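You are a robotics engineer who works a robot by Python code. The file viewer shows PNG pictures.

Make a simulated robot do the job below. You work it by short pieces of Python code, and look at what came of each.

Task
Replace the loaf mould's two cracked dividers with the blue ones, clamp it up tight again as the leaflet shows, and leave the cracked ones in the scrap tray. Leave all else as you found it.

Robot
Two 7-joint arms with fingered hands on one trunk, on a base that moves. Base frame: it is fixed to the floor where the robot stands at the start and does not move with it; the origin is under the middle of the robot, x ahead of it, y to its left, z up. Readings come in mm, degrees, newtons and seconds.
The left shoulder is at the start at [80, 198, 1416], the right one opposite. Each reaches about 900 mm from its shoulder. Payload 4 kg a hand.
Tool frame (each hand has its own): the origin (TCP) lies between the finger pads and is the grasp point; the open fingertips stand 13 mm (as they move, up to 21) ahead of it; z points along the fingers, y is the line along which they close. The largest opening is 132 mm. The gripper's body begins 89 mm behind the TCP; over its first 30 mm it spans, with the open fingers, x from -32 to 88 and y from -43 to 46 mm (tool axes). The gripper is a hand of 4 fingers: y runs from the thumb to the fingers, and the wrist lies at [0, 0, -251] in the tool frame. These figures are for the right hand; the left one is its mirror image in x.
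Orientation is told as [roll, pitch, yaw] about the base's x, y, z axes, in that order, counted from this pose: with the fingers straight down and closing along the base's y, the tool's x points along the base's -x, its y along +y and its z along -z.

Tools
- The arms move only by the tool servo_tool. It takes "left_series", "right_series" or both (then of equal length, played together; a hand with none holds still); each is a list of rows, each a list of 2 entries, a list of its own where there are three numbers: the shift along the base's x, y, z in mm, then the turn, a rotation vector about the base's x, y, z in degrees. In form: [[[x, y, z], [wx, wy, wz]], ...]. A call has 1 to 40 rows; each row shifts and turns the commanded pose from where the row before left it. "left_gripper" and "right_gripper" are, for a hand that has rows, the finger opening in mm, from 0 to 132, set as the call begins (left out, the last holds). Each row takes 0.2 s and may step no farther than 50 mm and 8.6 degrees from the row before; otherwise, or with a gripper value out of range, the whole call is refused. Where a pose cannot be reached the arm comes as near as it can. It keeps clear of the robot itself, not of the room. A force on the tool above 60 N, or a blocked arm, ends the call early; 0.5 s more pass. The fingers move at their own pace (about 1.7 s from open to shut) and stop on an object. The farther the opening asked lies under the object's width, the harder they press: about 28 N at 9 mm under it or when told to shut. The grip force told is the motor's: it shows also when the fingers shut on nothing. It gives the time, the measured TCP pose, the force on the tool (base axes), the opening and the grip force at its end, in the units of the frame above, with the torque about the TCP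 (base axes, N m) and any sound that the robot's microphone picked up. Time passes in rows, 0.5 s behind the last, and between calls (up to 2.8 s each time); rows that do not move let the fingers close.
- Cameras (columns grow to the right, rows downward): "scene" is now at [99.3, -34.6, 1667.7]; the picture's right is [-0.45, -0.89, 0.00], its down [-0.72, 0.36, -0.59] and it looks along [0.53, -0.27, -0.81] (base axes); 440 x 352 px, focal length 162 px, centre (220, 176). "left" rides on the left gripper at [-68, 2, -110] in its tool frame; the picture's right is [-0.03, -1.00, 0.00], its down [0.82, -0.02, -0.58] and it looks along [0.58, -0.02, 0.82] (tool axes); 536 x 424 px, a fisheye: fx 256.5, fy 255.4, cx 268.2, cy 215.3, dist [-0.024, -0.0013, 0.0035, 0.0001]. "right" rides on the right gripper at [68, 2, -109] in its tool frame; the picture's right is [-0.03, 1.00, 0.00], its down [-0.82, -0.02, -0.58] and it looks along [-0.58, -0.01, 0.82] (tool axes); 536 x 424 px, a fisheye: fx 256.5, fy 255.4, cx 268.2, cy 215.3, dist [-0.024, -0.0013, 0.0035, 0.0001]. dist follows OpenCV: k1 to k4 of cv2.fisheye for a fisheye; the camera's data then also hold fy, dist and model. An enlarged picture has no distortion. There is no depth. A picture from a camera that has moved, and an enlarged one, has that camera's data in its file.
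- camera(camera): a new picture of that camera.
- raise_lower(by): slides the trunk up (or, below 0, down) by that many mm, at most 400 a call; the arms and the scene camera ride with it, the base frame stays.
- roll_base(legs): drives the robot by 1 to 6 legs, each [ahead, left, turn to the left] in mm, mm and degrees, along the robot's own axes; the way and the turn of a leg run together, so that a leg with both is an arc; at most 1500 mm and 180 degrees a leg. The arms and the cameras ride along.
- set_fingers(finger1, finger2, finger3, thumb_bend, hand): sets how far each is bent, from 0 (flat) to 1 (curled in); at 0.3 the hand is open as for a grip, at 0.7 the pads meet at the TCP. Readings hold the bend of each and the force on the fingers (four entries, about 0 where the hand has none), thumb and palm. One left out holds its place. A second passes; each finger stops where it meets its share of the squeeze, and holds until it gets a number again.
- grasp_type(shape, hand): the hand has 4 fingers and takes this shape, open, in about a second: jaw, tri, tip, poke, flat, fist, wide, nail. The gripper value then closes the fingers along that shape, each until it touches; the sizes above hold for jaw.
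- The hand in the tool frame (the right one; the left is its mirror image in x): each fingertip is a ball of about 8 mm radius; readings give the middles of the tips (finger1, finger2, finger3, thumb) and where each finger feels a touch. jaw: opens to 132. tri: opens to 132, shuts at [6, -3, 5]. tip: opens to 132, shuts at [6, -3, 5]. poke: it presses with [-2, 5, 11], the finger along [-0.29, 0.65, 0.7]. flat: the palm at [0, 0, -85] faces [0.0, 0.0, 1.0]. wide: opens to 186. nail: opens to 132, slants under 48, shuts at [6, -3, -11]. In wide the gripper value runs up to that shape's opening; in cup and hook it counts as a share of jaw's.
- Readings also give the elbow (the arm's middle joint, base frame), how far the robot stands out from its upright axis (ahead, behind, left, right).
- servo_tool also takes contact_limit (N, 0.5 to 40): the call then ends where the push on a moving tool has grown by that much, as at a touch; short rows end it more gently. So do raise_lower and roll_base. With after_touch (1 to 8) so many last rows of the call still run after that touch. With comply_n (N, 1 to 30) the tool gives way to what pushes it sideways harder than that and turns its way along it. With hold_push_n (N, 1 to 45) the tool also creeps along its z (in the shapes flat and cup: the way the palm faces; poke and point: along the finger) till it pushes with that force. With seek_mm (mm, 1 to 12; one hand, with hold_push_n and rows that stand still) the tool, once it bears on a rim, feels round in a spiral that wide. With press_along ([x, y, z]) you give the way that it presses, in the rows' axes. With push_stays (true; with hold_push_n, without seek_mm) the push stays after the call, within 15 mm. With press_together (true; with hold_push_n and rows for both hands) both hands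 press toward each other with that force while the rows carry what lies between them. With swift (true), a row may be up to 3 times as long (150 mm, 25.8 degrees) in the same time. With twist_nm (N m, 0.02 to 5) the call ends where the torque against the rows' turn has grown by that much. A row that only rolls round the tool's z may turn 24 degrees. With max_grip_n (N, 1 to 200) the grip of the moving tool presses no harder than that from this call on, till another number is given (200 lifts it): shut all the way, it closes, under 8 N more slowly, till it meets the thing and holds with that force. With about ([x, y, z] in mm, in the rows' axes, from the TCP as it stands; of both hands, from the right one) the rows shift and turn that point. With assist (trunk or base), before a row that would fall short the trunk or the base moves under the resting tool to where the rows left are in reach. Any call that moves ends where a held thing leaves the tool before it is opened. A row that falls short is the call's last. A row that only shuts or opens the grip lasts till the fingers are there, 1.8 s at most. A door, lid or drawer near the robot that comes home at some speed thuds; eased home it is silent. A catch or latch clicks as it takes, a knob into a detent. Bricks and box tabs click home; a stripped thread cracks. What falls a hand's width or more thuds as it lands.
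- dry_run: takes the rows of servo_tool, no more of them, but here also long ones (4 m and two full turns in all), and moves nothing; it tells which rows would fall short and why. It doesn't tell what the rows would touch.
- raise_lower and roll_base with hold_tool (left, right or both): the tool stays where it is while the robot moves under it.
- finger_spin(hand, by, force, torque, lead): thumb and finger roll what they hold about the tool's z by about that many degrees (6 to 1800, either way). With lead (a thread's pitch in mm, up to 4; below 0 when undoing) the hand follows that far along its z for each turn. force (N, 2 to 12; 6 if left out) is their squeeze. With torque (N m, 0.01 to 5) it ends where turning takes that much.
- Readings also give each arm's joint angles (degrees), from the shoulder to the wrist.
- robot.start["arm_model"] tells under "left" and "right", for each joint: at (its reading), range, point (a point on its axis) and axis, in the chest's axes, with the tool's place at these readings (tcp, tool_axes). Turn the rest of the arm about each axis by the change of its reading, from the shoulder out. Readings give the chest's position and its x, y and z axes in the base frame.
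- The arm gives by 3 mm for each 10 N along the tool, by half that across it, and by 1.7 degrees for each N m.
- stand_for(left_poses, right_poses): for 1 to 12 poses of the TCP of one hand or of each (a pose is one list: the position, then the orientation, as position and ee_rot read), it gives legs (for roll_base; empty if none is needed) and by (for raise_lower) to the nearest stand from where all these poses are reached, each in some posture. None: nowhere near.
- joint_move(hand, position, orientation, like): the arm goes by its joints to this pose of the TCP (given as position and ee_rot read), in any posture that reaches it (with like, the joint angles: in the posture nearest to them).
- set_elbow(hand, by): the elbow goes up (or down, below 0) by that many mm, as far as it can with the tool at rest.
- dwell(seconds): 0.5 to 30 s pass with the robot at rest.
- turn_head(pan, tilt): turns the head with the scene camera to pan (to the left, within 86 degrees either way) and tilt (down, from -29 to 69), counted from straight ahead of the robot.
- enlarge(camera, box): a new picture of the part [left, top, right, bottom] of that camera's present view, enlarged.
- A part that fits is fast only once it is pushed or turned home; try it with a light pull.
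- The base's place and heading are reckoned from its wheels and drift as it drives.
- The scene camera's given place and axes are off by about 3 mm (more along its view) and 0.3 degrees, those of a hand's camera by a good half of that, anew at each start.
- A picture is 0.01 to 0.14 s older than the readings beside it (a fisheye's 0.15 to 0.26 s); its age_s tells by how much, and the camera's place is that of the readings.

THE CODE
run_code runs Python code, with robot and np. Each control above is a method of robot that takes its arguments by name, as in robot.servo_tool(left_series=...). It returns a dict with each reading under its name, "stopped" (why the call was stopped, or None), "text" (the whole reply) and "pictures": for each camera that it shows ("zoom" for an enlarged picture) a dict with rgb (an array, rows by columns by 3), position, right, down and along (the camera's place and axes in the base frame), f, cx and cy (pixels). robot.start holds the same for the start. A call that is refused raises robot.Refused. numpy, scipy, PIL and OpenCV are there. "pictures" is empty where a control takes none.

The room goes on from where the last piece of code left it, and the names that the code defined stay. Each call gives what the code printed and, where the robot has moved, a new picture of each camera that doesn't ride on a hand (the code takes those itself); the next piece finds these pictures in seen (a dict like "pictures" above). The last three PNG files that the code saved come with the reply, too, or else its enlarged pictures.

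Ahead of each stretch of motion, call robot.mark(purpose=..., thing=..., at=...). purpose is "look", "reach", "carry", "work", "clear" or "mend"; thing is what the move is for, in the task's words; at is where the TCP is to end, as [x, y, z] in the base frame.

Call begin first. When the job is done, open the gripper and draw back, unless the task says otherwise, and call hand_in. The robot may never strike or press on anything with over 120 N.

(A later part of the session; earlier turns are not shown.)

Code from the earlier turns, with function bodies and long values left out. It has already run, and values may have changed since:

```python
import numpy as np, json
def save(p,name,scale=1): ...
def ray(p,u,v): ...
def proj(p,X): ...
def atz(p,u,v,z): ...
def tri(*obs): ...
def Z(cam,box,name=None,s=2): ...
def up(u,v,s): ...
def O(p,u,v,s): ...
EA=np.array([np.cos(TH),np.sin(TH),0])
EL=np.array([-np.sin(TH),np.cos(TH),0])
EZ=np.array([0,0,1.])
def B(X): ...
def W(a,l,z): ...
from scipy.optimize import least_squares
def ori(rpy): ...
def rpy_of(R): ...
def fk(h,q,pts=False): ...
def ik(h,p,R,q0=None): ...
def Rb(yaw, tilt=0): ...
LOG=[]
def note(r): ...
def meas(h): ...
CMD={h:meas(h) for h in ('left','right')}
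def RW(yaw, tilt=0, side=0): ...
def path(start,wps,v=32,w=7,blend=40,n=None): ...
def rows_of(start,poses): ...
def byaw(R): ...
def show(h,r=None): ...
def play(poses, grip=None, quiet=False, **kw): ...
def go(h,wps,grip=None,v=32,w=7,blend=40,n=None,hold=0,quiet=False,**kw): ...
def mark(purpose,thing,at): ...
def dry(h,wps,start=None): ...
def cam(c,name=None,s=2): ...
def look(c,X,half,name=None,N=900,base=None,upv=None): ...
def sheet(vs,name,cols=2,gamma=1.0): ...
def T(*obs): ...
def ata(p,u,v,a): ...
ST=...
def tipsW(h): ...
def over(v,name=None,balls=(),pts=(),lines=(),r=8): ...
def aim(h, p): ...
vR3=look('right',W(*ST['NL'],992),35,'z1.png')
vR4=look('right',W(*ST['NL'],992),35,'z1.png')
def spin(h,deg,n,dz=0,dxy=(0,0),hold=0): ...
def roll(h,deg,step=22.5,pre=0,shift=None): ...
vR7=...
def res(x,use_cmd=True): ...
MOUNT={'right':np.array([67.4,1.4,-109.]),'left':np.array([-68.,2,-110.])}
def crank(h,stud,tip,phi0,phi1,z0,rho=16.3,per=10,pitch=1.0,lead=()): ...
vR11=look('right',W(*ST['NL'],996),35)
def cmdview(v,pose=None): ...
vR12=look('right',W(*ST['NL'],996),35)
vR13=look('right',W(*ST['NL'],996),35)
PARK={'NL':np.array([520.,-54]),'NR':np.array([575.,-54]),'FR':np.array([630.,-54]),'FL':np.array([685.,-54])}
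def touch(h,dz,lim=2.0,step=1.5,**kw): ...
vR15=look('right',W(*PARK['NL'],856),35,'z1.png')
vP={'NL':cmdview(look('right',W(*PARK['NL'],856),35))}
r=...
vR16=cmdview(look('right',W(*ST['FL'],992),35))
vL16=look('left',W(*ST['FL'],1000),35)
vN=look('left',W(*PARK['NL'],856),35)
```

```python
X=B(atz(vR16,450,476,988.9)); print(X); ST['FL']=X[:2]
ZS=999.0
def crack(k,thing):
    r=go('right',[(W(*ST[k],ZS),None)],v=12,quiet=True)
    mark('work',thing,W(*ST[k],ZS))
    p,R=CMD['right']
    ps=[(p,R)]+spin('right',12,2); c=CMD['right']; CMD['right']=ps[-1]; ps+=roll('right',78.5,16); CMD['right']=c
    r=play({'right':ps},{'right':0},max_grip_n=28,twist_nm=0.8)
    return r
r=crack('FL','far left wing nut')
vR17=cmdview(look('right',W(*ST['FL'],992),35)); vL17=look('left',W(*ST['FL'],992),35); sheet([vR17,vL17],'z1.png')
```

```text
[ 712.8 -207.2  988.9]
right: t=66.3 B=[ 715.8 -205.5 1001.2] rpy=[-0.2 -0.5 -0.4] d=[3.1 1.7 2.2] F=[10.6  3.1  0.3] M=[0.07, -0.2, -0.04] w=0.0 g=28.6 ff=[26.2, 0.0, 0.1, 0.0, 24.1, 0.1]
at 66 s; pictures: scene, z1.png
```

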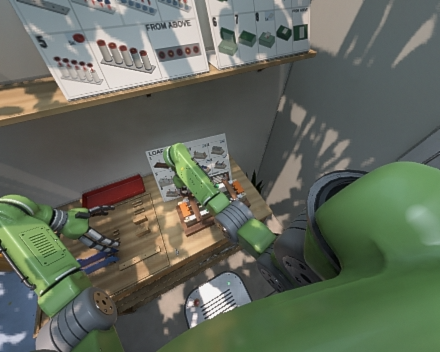

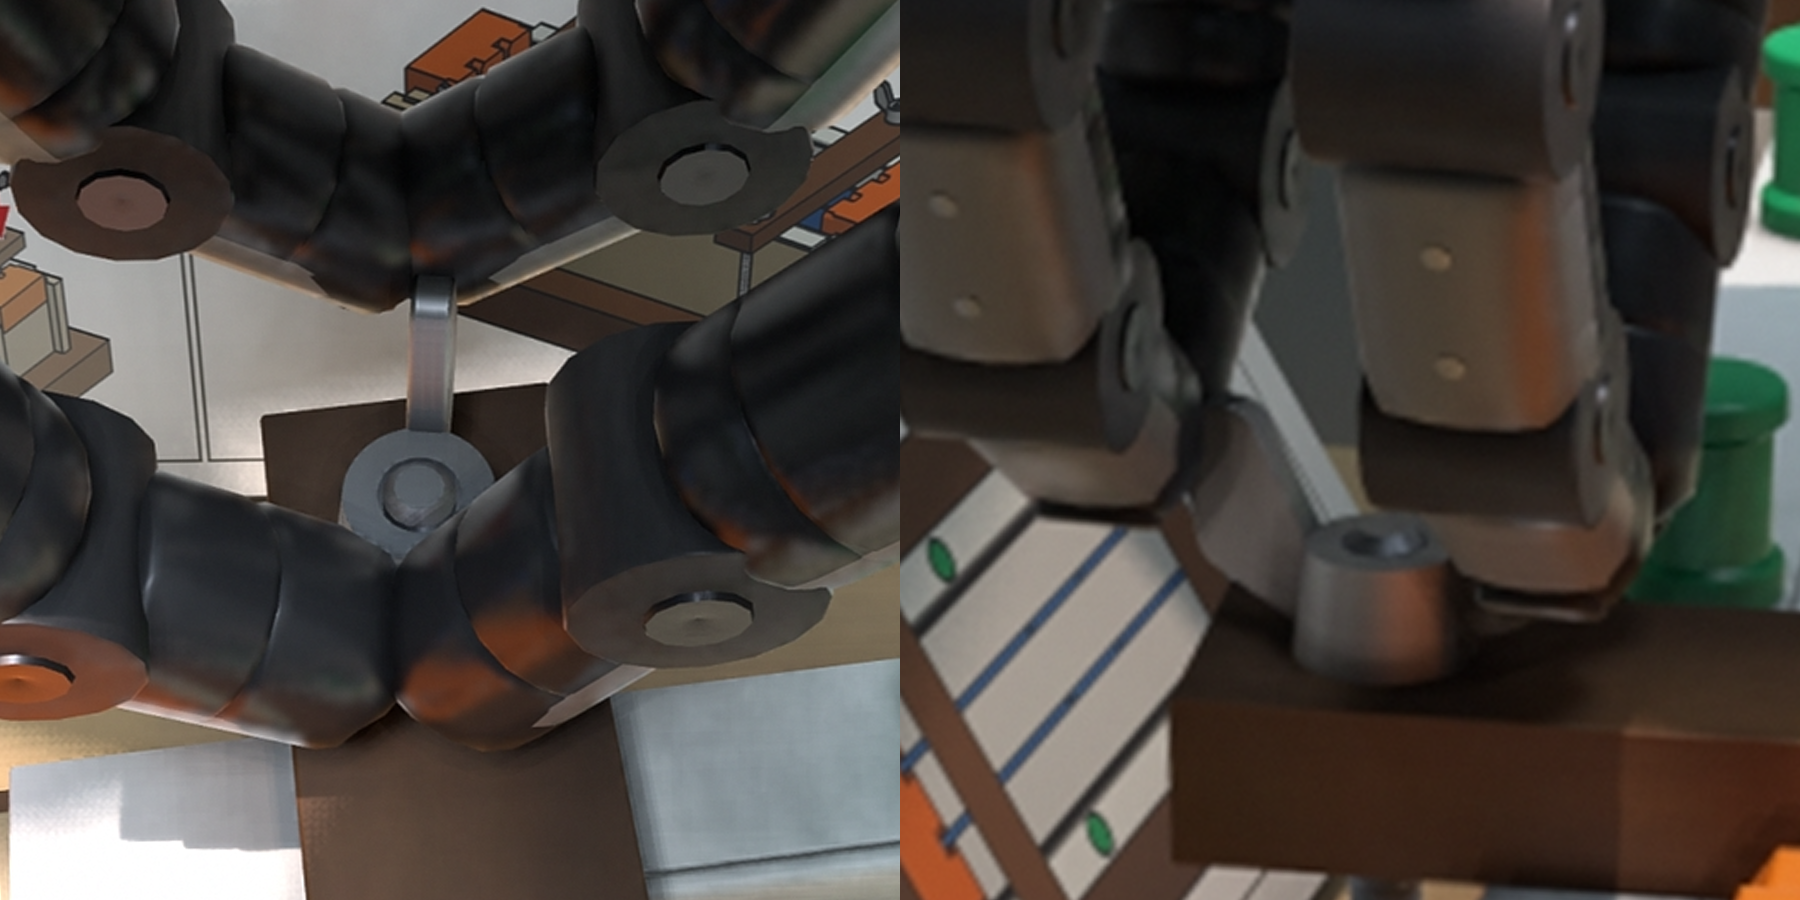

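```python
r=note(robot.set_fingers(finger1=0.45,finger2=0.27,finger3=0.6,thumb_bend=0.6,hand='right')); show('right',r); print(r['right_fingertips'],r['right_bend'])
vR18=cmdview(look('right',W(*ST['FL'],992),35)); vL18=look('left',W(*ST['FL'],992),35); sheet([vR18,vL18],'z1.png')
vt4=look('left',W(645,-203,975),85,N=1300,name='z2.png')
```

```text
right: t=68.1 B=[ 712.  -206.6 1001.2] rpy=[-0.2 -0.1 -0.3] d=[-0.7  0.6  2.2] F=[ 0.6 -0.4  0.4] M=[0.02, -0.0, 0.01] w=58.0 g=0.1 ff=[0.0, 0.1, 0.0, 0.0, 0.1, 0.1]
[[18.4, 48.6, 5.3], [-18.3, 77.5, 4.3], [-18.1, -24.2, 5.6], [18.5, -24.3, 4.5]] [0.45, 0.27, 0.6, 0.6]
at 68 s; pictures: scene, z1.png, z2.png
```

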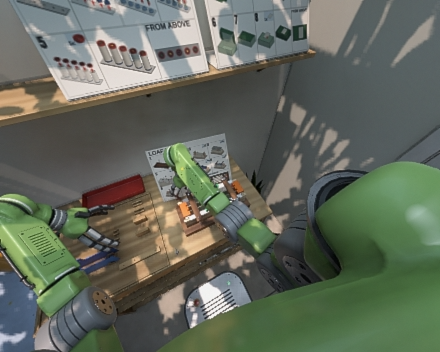

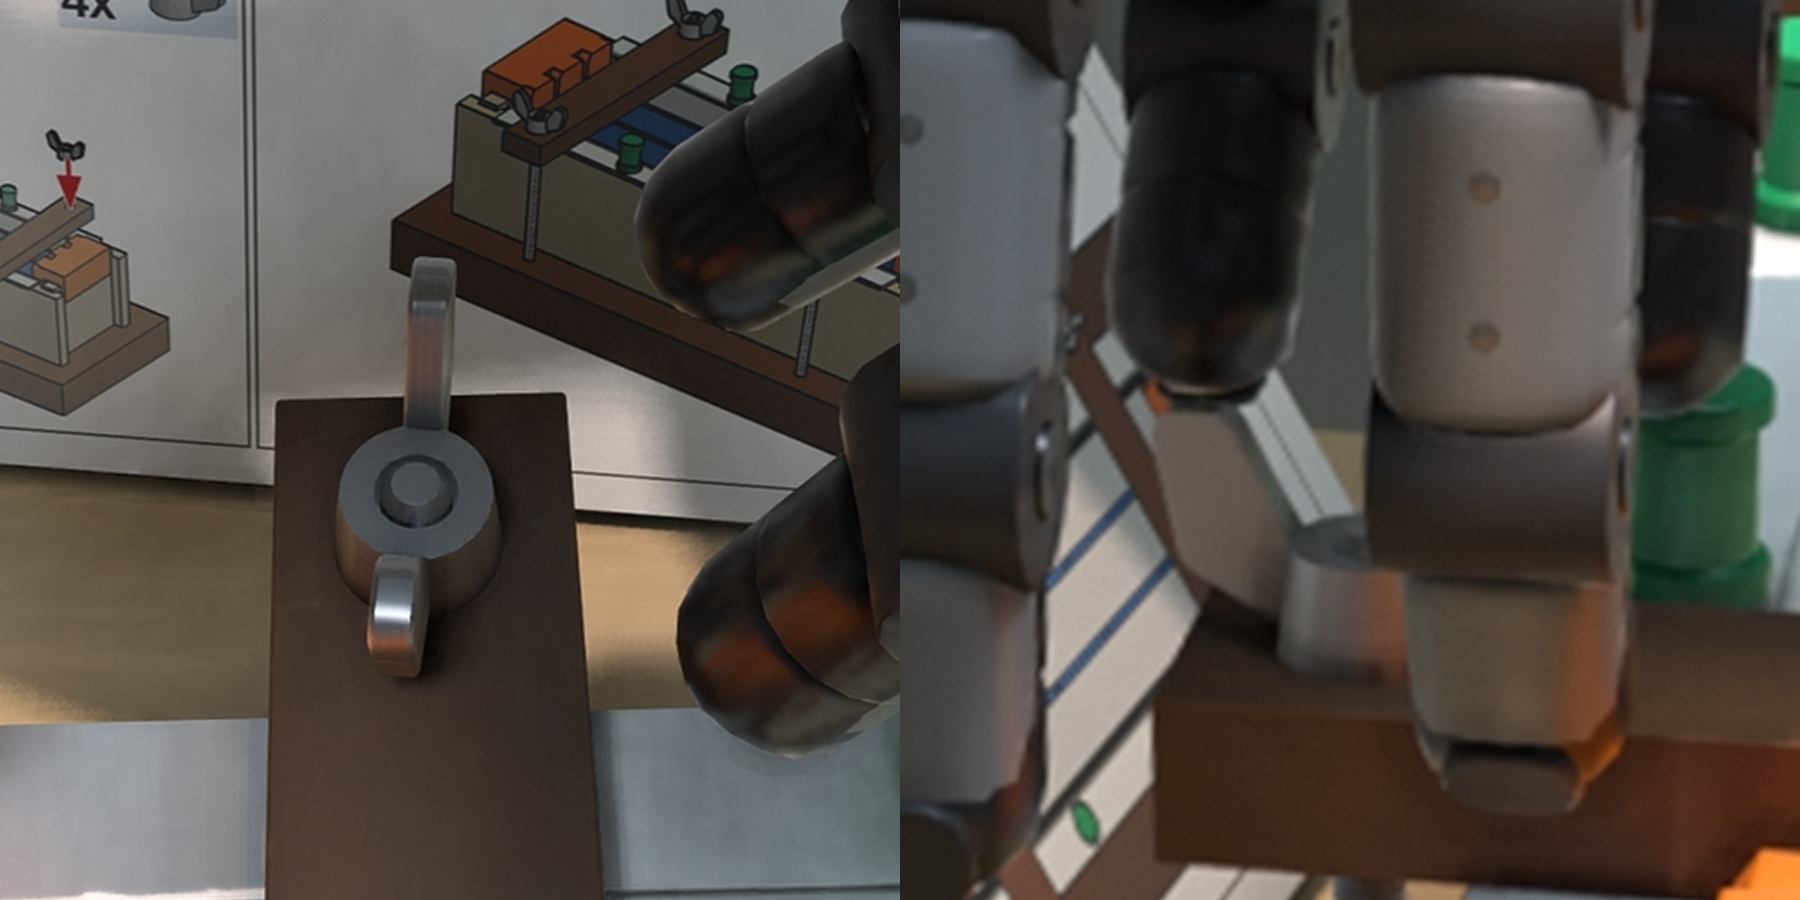

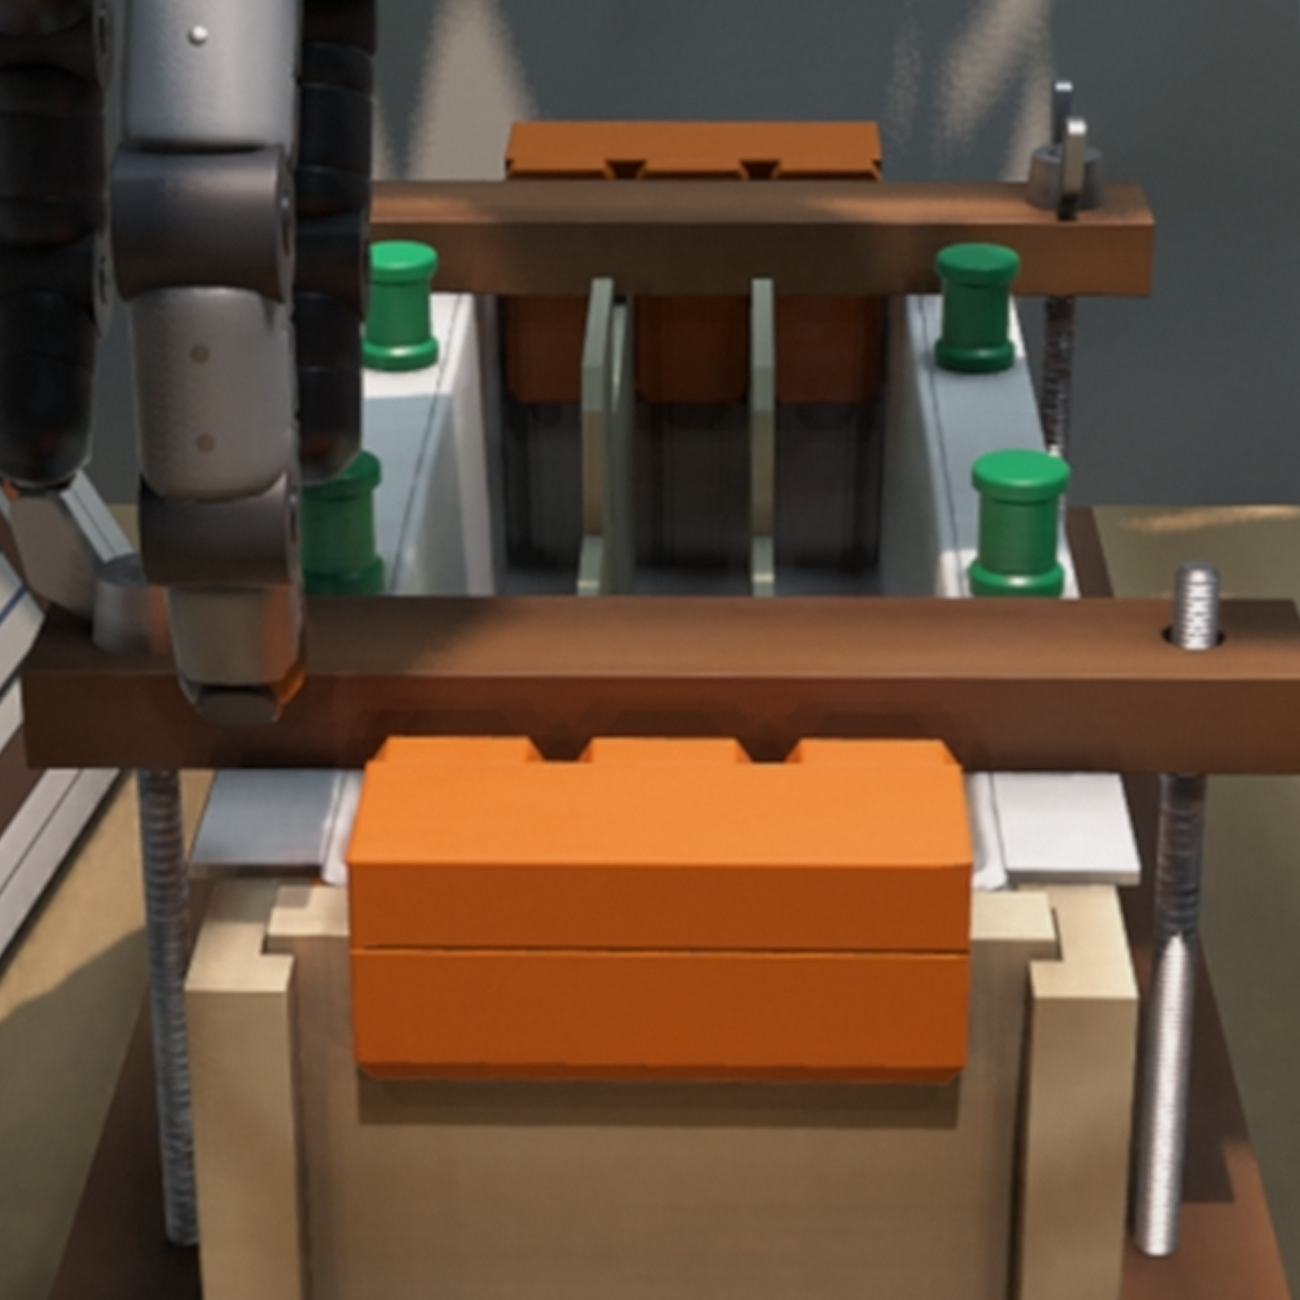

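```python
print(B(atz(vR18,417,483,988.9)),T((vR18,417,483),(vR16,450,476)))
X=B(tri((vR18,417,483),(vR16,450,476))[0]); X2=B(atz(vR18,417,483,988.9)); ST['FL']=(X[:2]+X2[:2])/2; print(ST['FL'])
def unspin(k,turns=4):
    R=CMD['right'][1]
    ps=crank('right',ST[k],(18.2,48.5),120,139+360*turns,ZS+0.6,per=9,pitch=3.3/turns,lead=(0.35,0.8,1))
    c=(W(*ST[k],ZS+3.3),R); ps+=path(ps[-1],[c],v=18); print(len(ps))
    r=play({'right':ps[:40]}) if len(ps)<=40 else None
    if r is None:
        play({'right':ps[:-4]},quiet=True); r=play({'right':ps[-4:]})
    return r
def unspin(k,turns=3.85):
    R=CMD['right'][1]
    ps=crank('right',ST[k],(18.2,48.5),120,139+360*4,ZS+0.6,per=8.4,pitch=3.3/4,rho=16.8,lead=(0.45,1))
    c=(W(*ST[k],ZS+3.3),R); q=ps[-1][0]; ps+=[(q+(c[0]-q)*u,R) for u in (0.2,0.6,0.9,1)]; print(len(ps))
    return play({'right':ps})
r=unspin('FL')
vR19=cmdview(look('right',W(*ST['FL'],992),35)); vL19=look('left',W(*ST['FL'],992),35); sheet([vR19,vL19],'z1.png')
```

```text
[ 711.7 -206.1  988.9] (array([ 712.3, -206.6,  988.9]), [0.7, 0.7])
[ 712.  -206.3]
40
right: t=77.0 B=[ 711.3 -205.9 1007.4] rpy=[-0.1 -0.1 -0.2] d=[-0.7  0.4  5.1] F=[ 0.3 -0.9 -0.3] M=[0.01, 0.0, -0.02] w=57.9 g=0.0 ff=[0.1, 0.1, 0.1, 0.1, 0.0, 0.0]
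at 77 s; pictures: scene, z1.png
```

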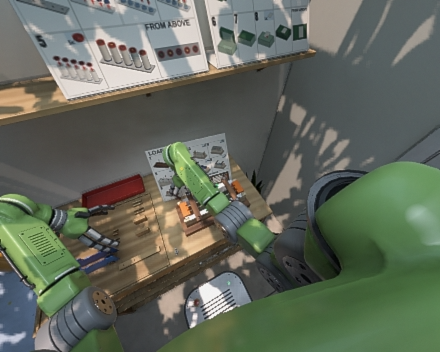

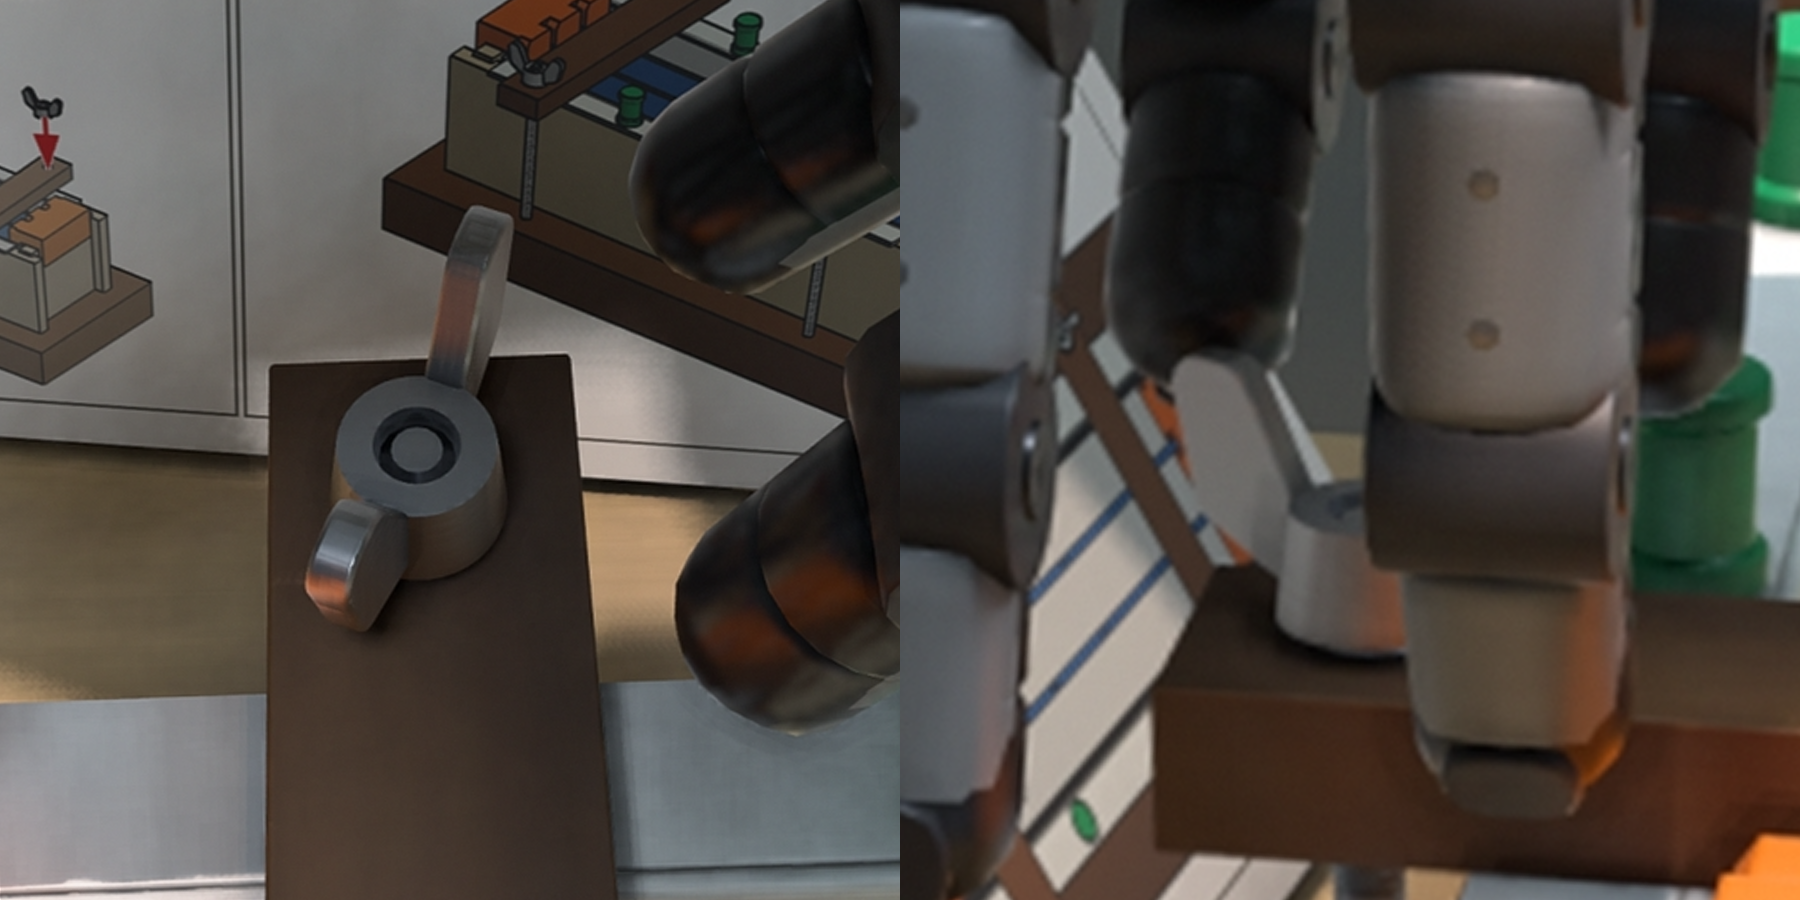

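```python
vR20=look('right',W(*ST['FL'],992),35); vL20=look('left',W(*ST['FL'],992),35); sheet([vR20,vL20],'z1.png')
for v in (vR20,vL18,vL19,vL20): print(B(v['position']))
print(B(cam('right')['position']), B(CMD['right'][0]+CMD['right'][1]@MOUNT['right']))
print([(l['clock'],l['chest position'],l['right_joint angles']) for l in LOG[-3:]])
```

```text
[ 641.9 -202.9 1116.8]
[ 641.   219.4 1161.7]
[ 640.5  219.6 1159.9]
[ 640.5  219.6 1159.9]
[ 641.9 -202.9 1116.8] [ 644.6 -204.9 1111.3]
[(63.2, [111.2, -184.3, 1427.3], [-14.5, 6.5, 45.4, 57.9, 124.7, 141.8, 139.6]), (66.3, [114.2, -184.4, 1433.1], [-14.6, 1.9, 57.2, 46.3, 131.2, 132.3, 55.9]), (77.0, [110.9, -183.6, 1430.4], [-14.7, 2.8, 55.3, 48.8, 128.8, 136.0, 53.5])]
at 77 s; pictures: z1.png
```

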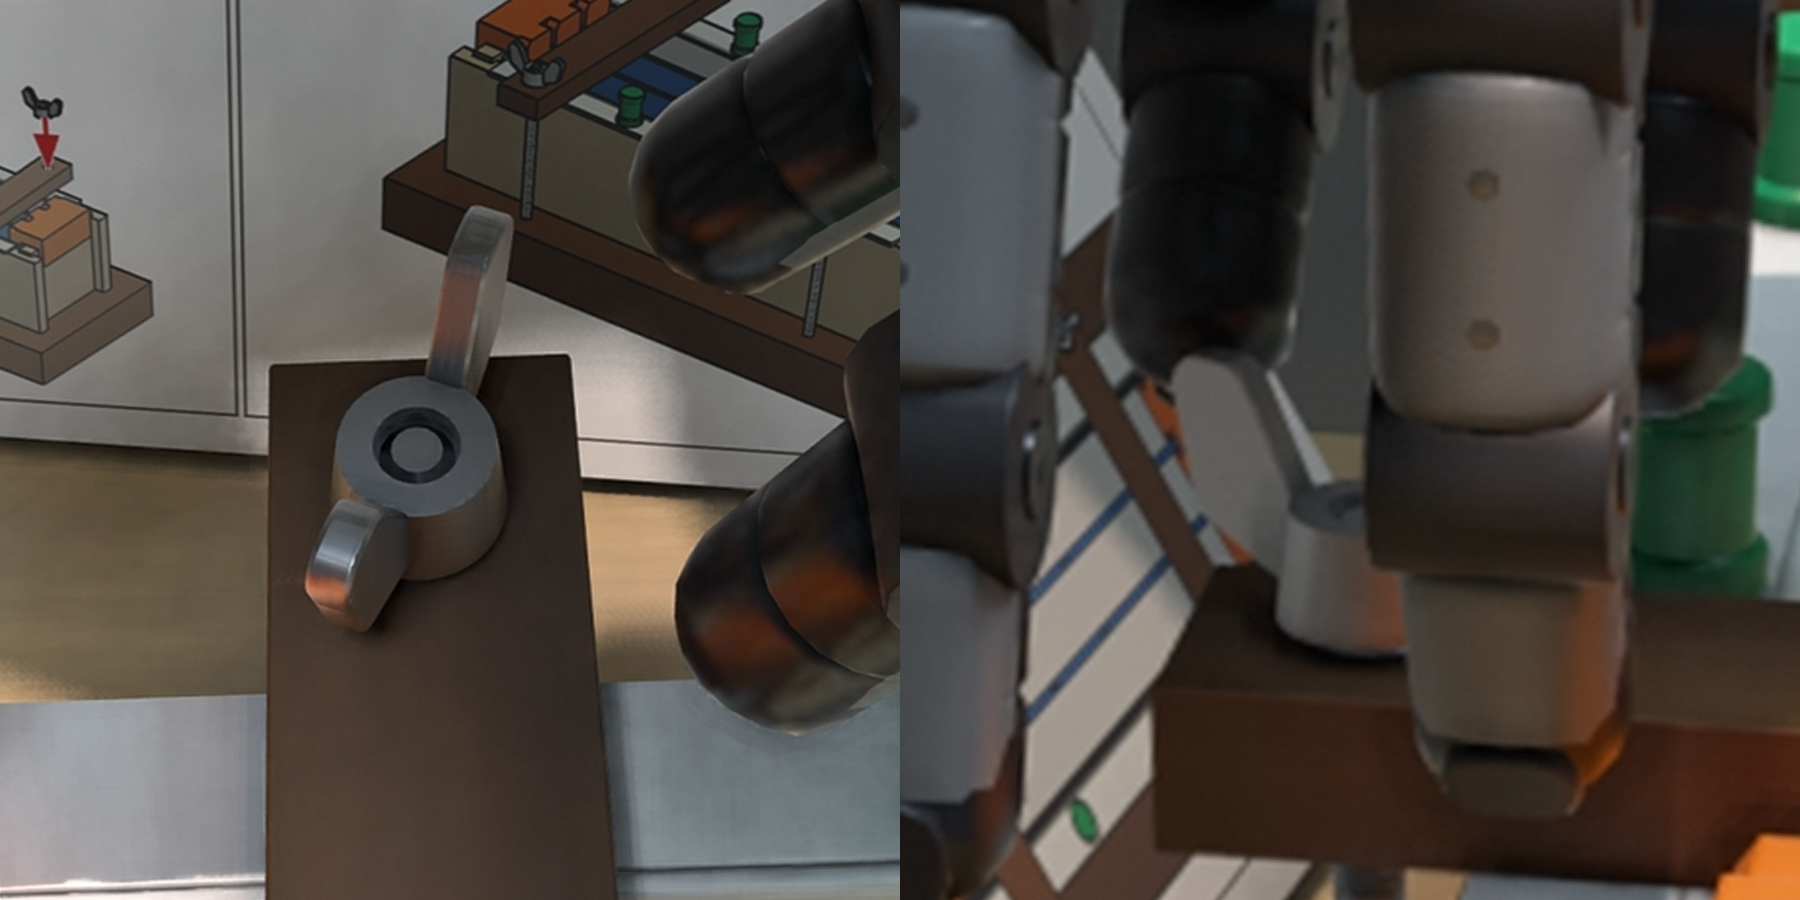

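```python
r=play({'right':[CMD['right']]},{'right':16}); print(r['chest position'])
vR21=look('right',W(*ST['FL'],992),35); vL21=look('left',W(*ST['FL'],992),35); sheet([vR21,vL21],'z1.png')
for v in (vR21,vL21): print(B(v['position']))
```

```text
right: t=79.8 B=[ 711.4 -206.1 1007.2] rpy=[-0.1 -0.1 -0.5] d=[-0.6  0.2  4.9] F=[ 0.4 -0.1 -0.3] M=[0.01, 0.01, 0.03] w=15.7 g=0.0 ff=[0.0, 0.0, 0.0, 0.0, 0.0, 0.0]
[110.9, -183.7, 1430.4]
[ 642.1 -202.9 1116.6]
[ 640.7  219.6 1159.9]
at 80 s; pictures: scene, z1.png
```

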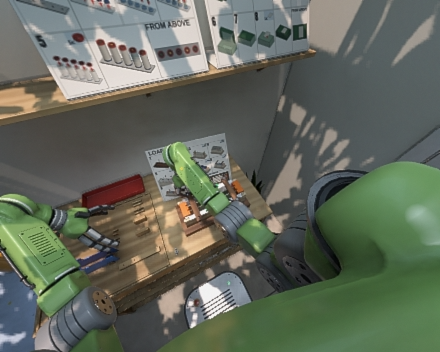

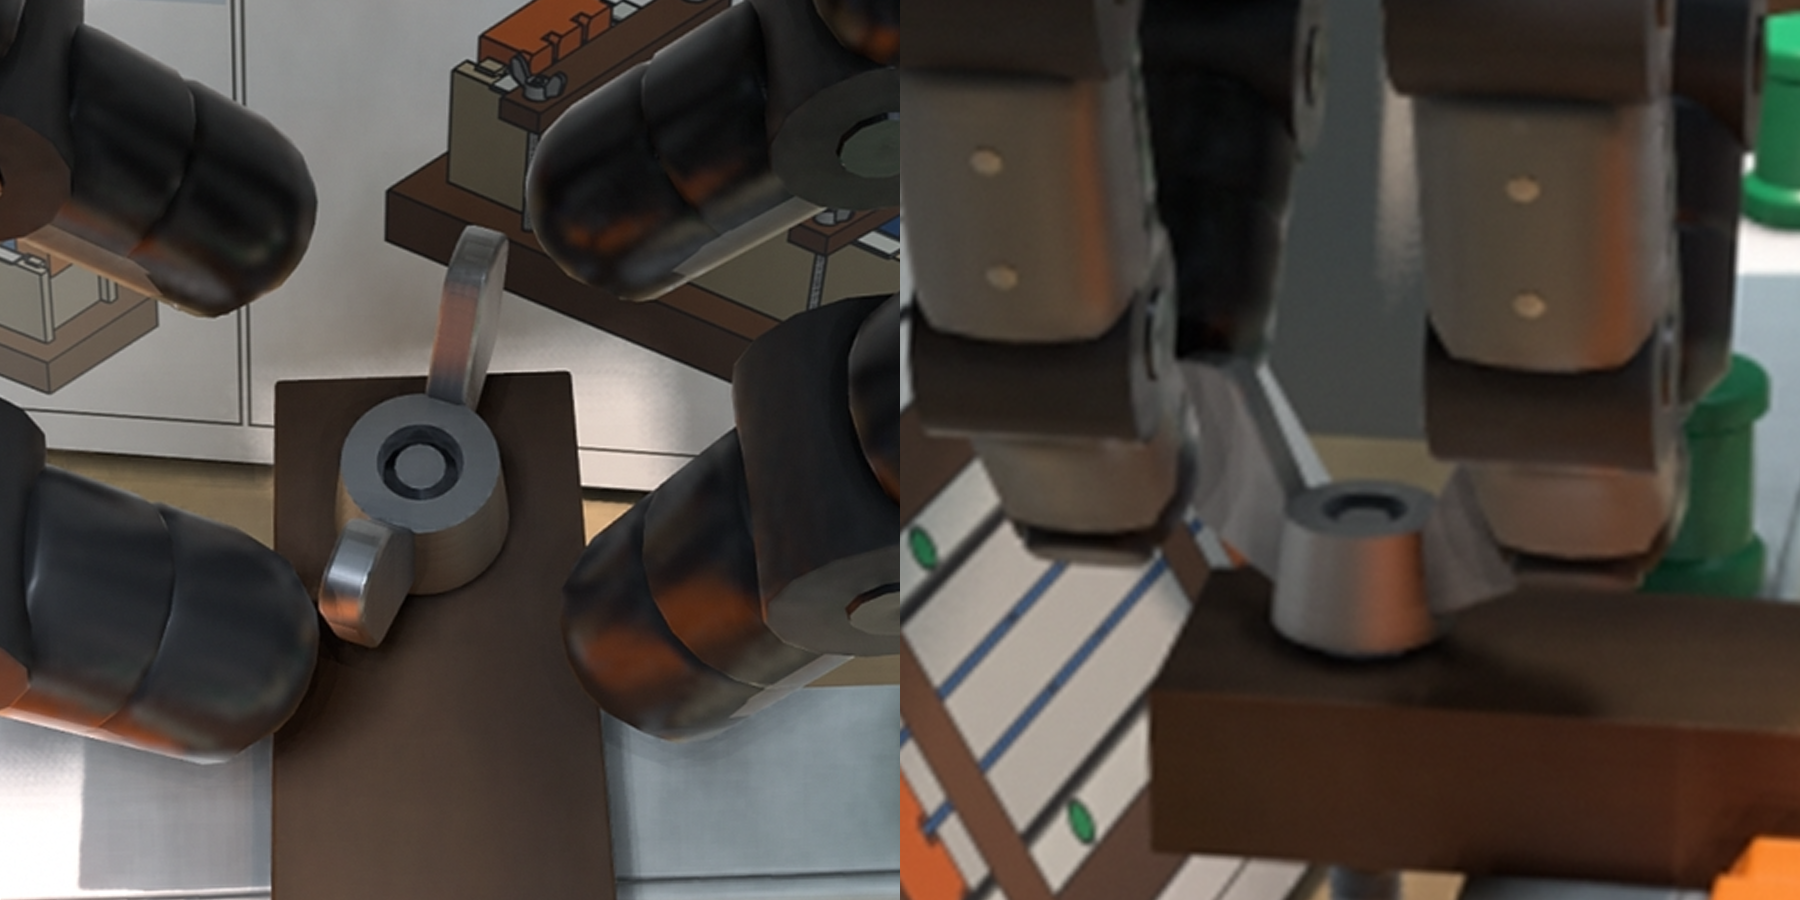

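```python
from scipy.ndimage import map_coordinates, gaussian_filter
def ringfit(v,uv,rpx,r0=6.15,win=9,nrm=EZ,dbg=None):
    # horizontal circle of radius r0 round the pixel uv, about rpx wide (half width); returns centre relative to the camera (base axes)
    im=gaussian_filter(np.asarray(v['rgb']).astype(float),(1,1,0)); o,d=ray(v,*uv); X=d*v['f']*r0/rpx
    e1=np.cross(nrm,v['right']); e1/=np.linalg.norm(e1); e2=np.cross(nrm,e1); ang=np.linspace(0,2*np.pi,120,endpoint=False)
    for it,wn in enumerate((win,4,2.5)):
        c=proj(v,o+X); E=[]
        for t in ang:
            p=proj(v,o+X+r0*(np.cos(t)*e1+np.sin(t)*e2)); u=(p-c)/np.linalg.norm(p-c); s=np.arange(-wn,wn+.01,.25); q=p[None]+s[:,None]*u[None]
            val=np.stack([map_coordinates(im[...,k],[q[:,1],q[:,0]],order=1) for k in range(3)],1); g=np.linalg.norm(np.gradient(val,axis=0),axis=1); i=g.argmax()
            if 0<i<len(s)-1 and g[i]>0.6: E.append(q[i])
        D=np.array([ray(v,*e)[1] for e in E])
        def f(X): P=D*((X@nrm)/(D@nrm))[:,None]; return np.linalg.norm(P-X,axis=1)-r0
        s=least_squares(f,X,loss='cauchy',f_scale=0.04); X=s.x
    inl=np.abs(s.fun)<0.08
    if dbg is not None: dbg.append(over(v,lines=[[o+X+r0*(np.cos(t)*e1+np.sin(t)*e2) for t in np.r_[ang,0]]]))
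    return X,int(inl.sum())
def intool(v,Xrel): return v['tool'][1].T@Xrel+MOUNT[v['cam']]
dbg=[]
for nm,v,uv,rp in (('3',vR3,(436,490),79),('4',vR4,(451,481),78),('7',vR7,(415,477),79),('11',vR11,(483,519),78),('12',vR12,(467,490),78),('13',vR13,(472,475),81),('15',vR15,(408,454),81),('P',vP['NL'],(431,466),82),('16',vR16,(449,487),78),('18',vR18,(417,493),79),('21',vR21,(420,461),79)):
    X,n=ringfit(v,uv,rp,dbg=dbg); print(nm,intool(v,X),n)
sheet([d[300:650,250:600] for d in dbg],'z1.png',cols=4)
```

```text
3 [-1.3  0.9  8.6] 97
4 [-0.2 -0.1 14.2] 85
7 [-1.6  0.4 12.9] 100
11 [-0.4 -0.2 17.3] 99
12 [-0.7  0.4 11.6] 104
13 [0.  0.6 9.8] 100
15 [0.9 0.  9.8] 95
P [ 1.1  0.1 12.5] 96
16 [-0.4  0.4 29.8] 107
18 [-0.9  2.1 15.3] 97
21 [-1.4  1.1 15.7] 97
at 80 s; pictures: z1.png
```

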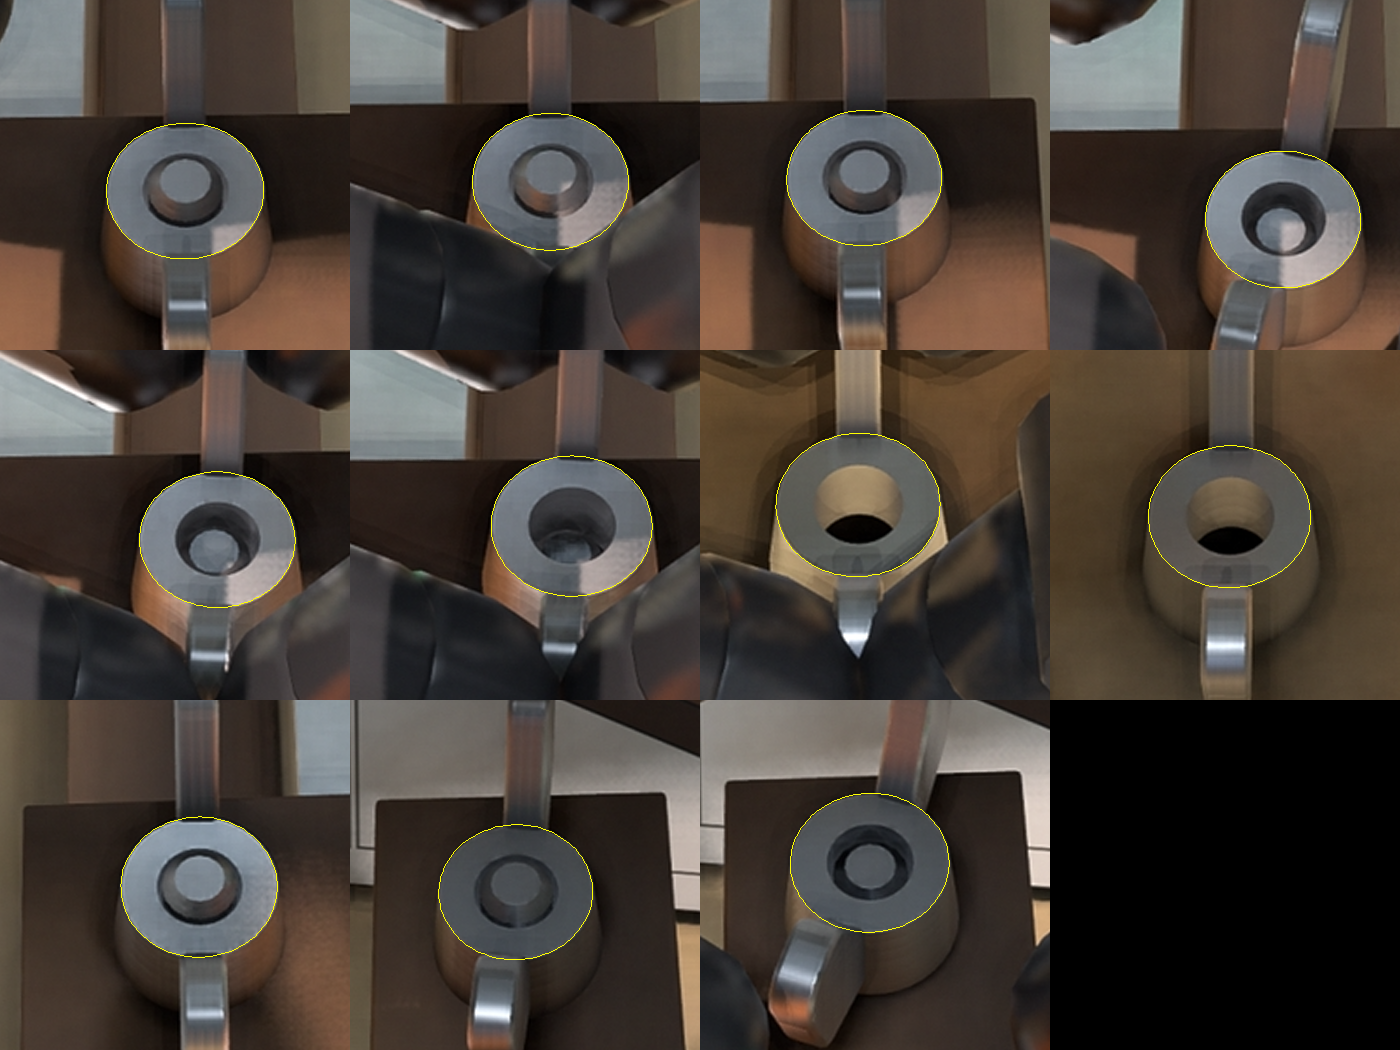

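```python
def hub(X,uv=None,show_=None,half=35):
    v=look('right',X,half)
    if uv is None:
        # coarse search for the ring round the expected place
        best=None; u0=proj(v,X); D=np.linalg.norm(X-v['position']); rp=v['f']*6.15/D
        for du in (-28,-14,0,14,28):
            for dv in (-42,-28,-14,0,14,28,42):
                try: Y,n=ringfit(v,(u0[0]+du,u0[1]+dv),rp,win=10)
                except Exception: continue
                if abs(np.linalg.norm(Y)-D)<10 and (best is None or n>best[1]): best=(Y,n)
        Y,n=best
    else: Y,n=ringfit(v,uv,79)
    v['hubrel']=Y; t=intool(v,Y); print('hub in tool',t,'inliers',n,'world',B(v['position']+Y))
    e=np.linspace(0,2*np.pi,60); v['ov']=over(v,lines=[[v['position']+Y+6.15*(np.cos(a)*EA+np.sin(a)*EL) for a in e]])
    return t,v
p=CMD['right'][0]+W(1.4,1.1,-3.2); R=CMD['right'][1]; ST['FL']=B(p)[:2]
mark('work','far left wing nut',p+EZ*4)
r=play({'right':[(p,R)]*5},{'right':0},max_grip_n=12); print(r.get('right_touch'),r['right_mean force'])
t,v1=hub(W(*ST['FL'],991))
r=go('right',[(p+EZ*4,None)],n=3,hold=2,contact_limit=6)
t,v2=hub(W(*ST['FL'],995)); vL=look('left',W(*ST['FL'],992),35); sheet([v1['ov'],v2['ov'],vL],'z1.png',cols=3)
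```

```text
right: t=81.7 B=[ 711.7 -203.8 1002.4] rpy=[-0.1  0.  -0.5] d=[-1.7  1.4  3.3] F=[ 0.9 -0.1 -2.9] M=[0.0, 0.0, -0.02] w=2.5 g=12.8 ff=[9.7, 7.9, 11.4, 0.0, 6.1, 0.0]
[[15.8, 4.6, 4.7], [-17.2, -3.3, 3.8], [-17.0, -6.1, 4.2], [17.3, 2.5, 2.1]] [0.17, -0.3, -0.02]
hub in tool [-1.3 -0.  11.1] inliers 77 world [ 711.7 -203.7  990.5]
right: t=82.9 B=[ 711.9 -203.8 1002.4] rpy=[-0.1 -0.2 -0.5] d=[0. 0. 0.] F=[-1.1 -1.1 -0.2] M=[-0.02, 0.02, -0.01] w=1.9 g=11.5 ff=[9.7, 7.9, 11.5, 0.0, 6.7, 0.0] STOP:stopped in row 4 (right hand): the force on the tool changed by as much as was asked; the commanded pose now lies on the row's line, as far along as the tool got
hub in tool [-2.2 -3.6  7.3] inliers 25 world [ 712.1 -207.4  994.8]
at 83 s; pictures: scene
```

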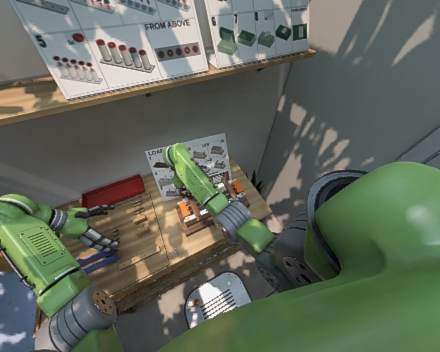

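```python
sheet([v1['ov'],v2['ov'],vL,look('left',W(*ST['FL'],992),20)],'z1.png',cols=2,gamma=0.7); print(r['right_fingertips'],r.get('right_touch'))
```

```text
[[17.9, 10.2, 4.1], [-17.6, 3.9, 2.9], [-18.8, -11.1, 4.2], [18.1, -2.7, 2.7]] [[16.2, 5.3, 4.6], [-17.1, -3.3, 3.0], [-16.2, -6.0, 4.4], [17.5, 2.2, 2.5]]
at 83 s; pictures: z1.png
```

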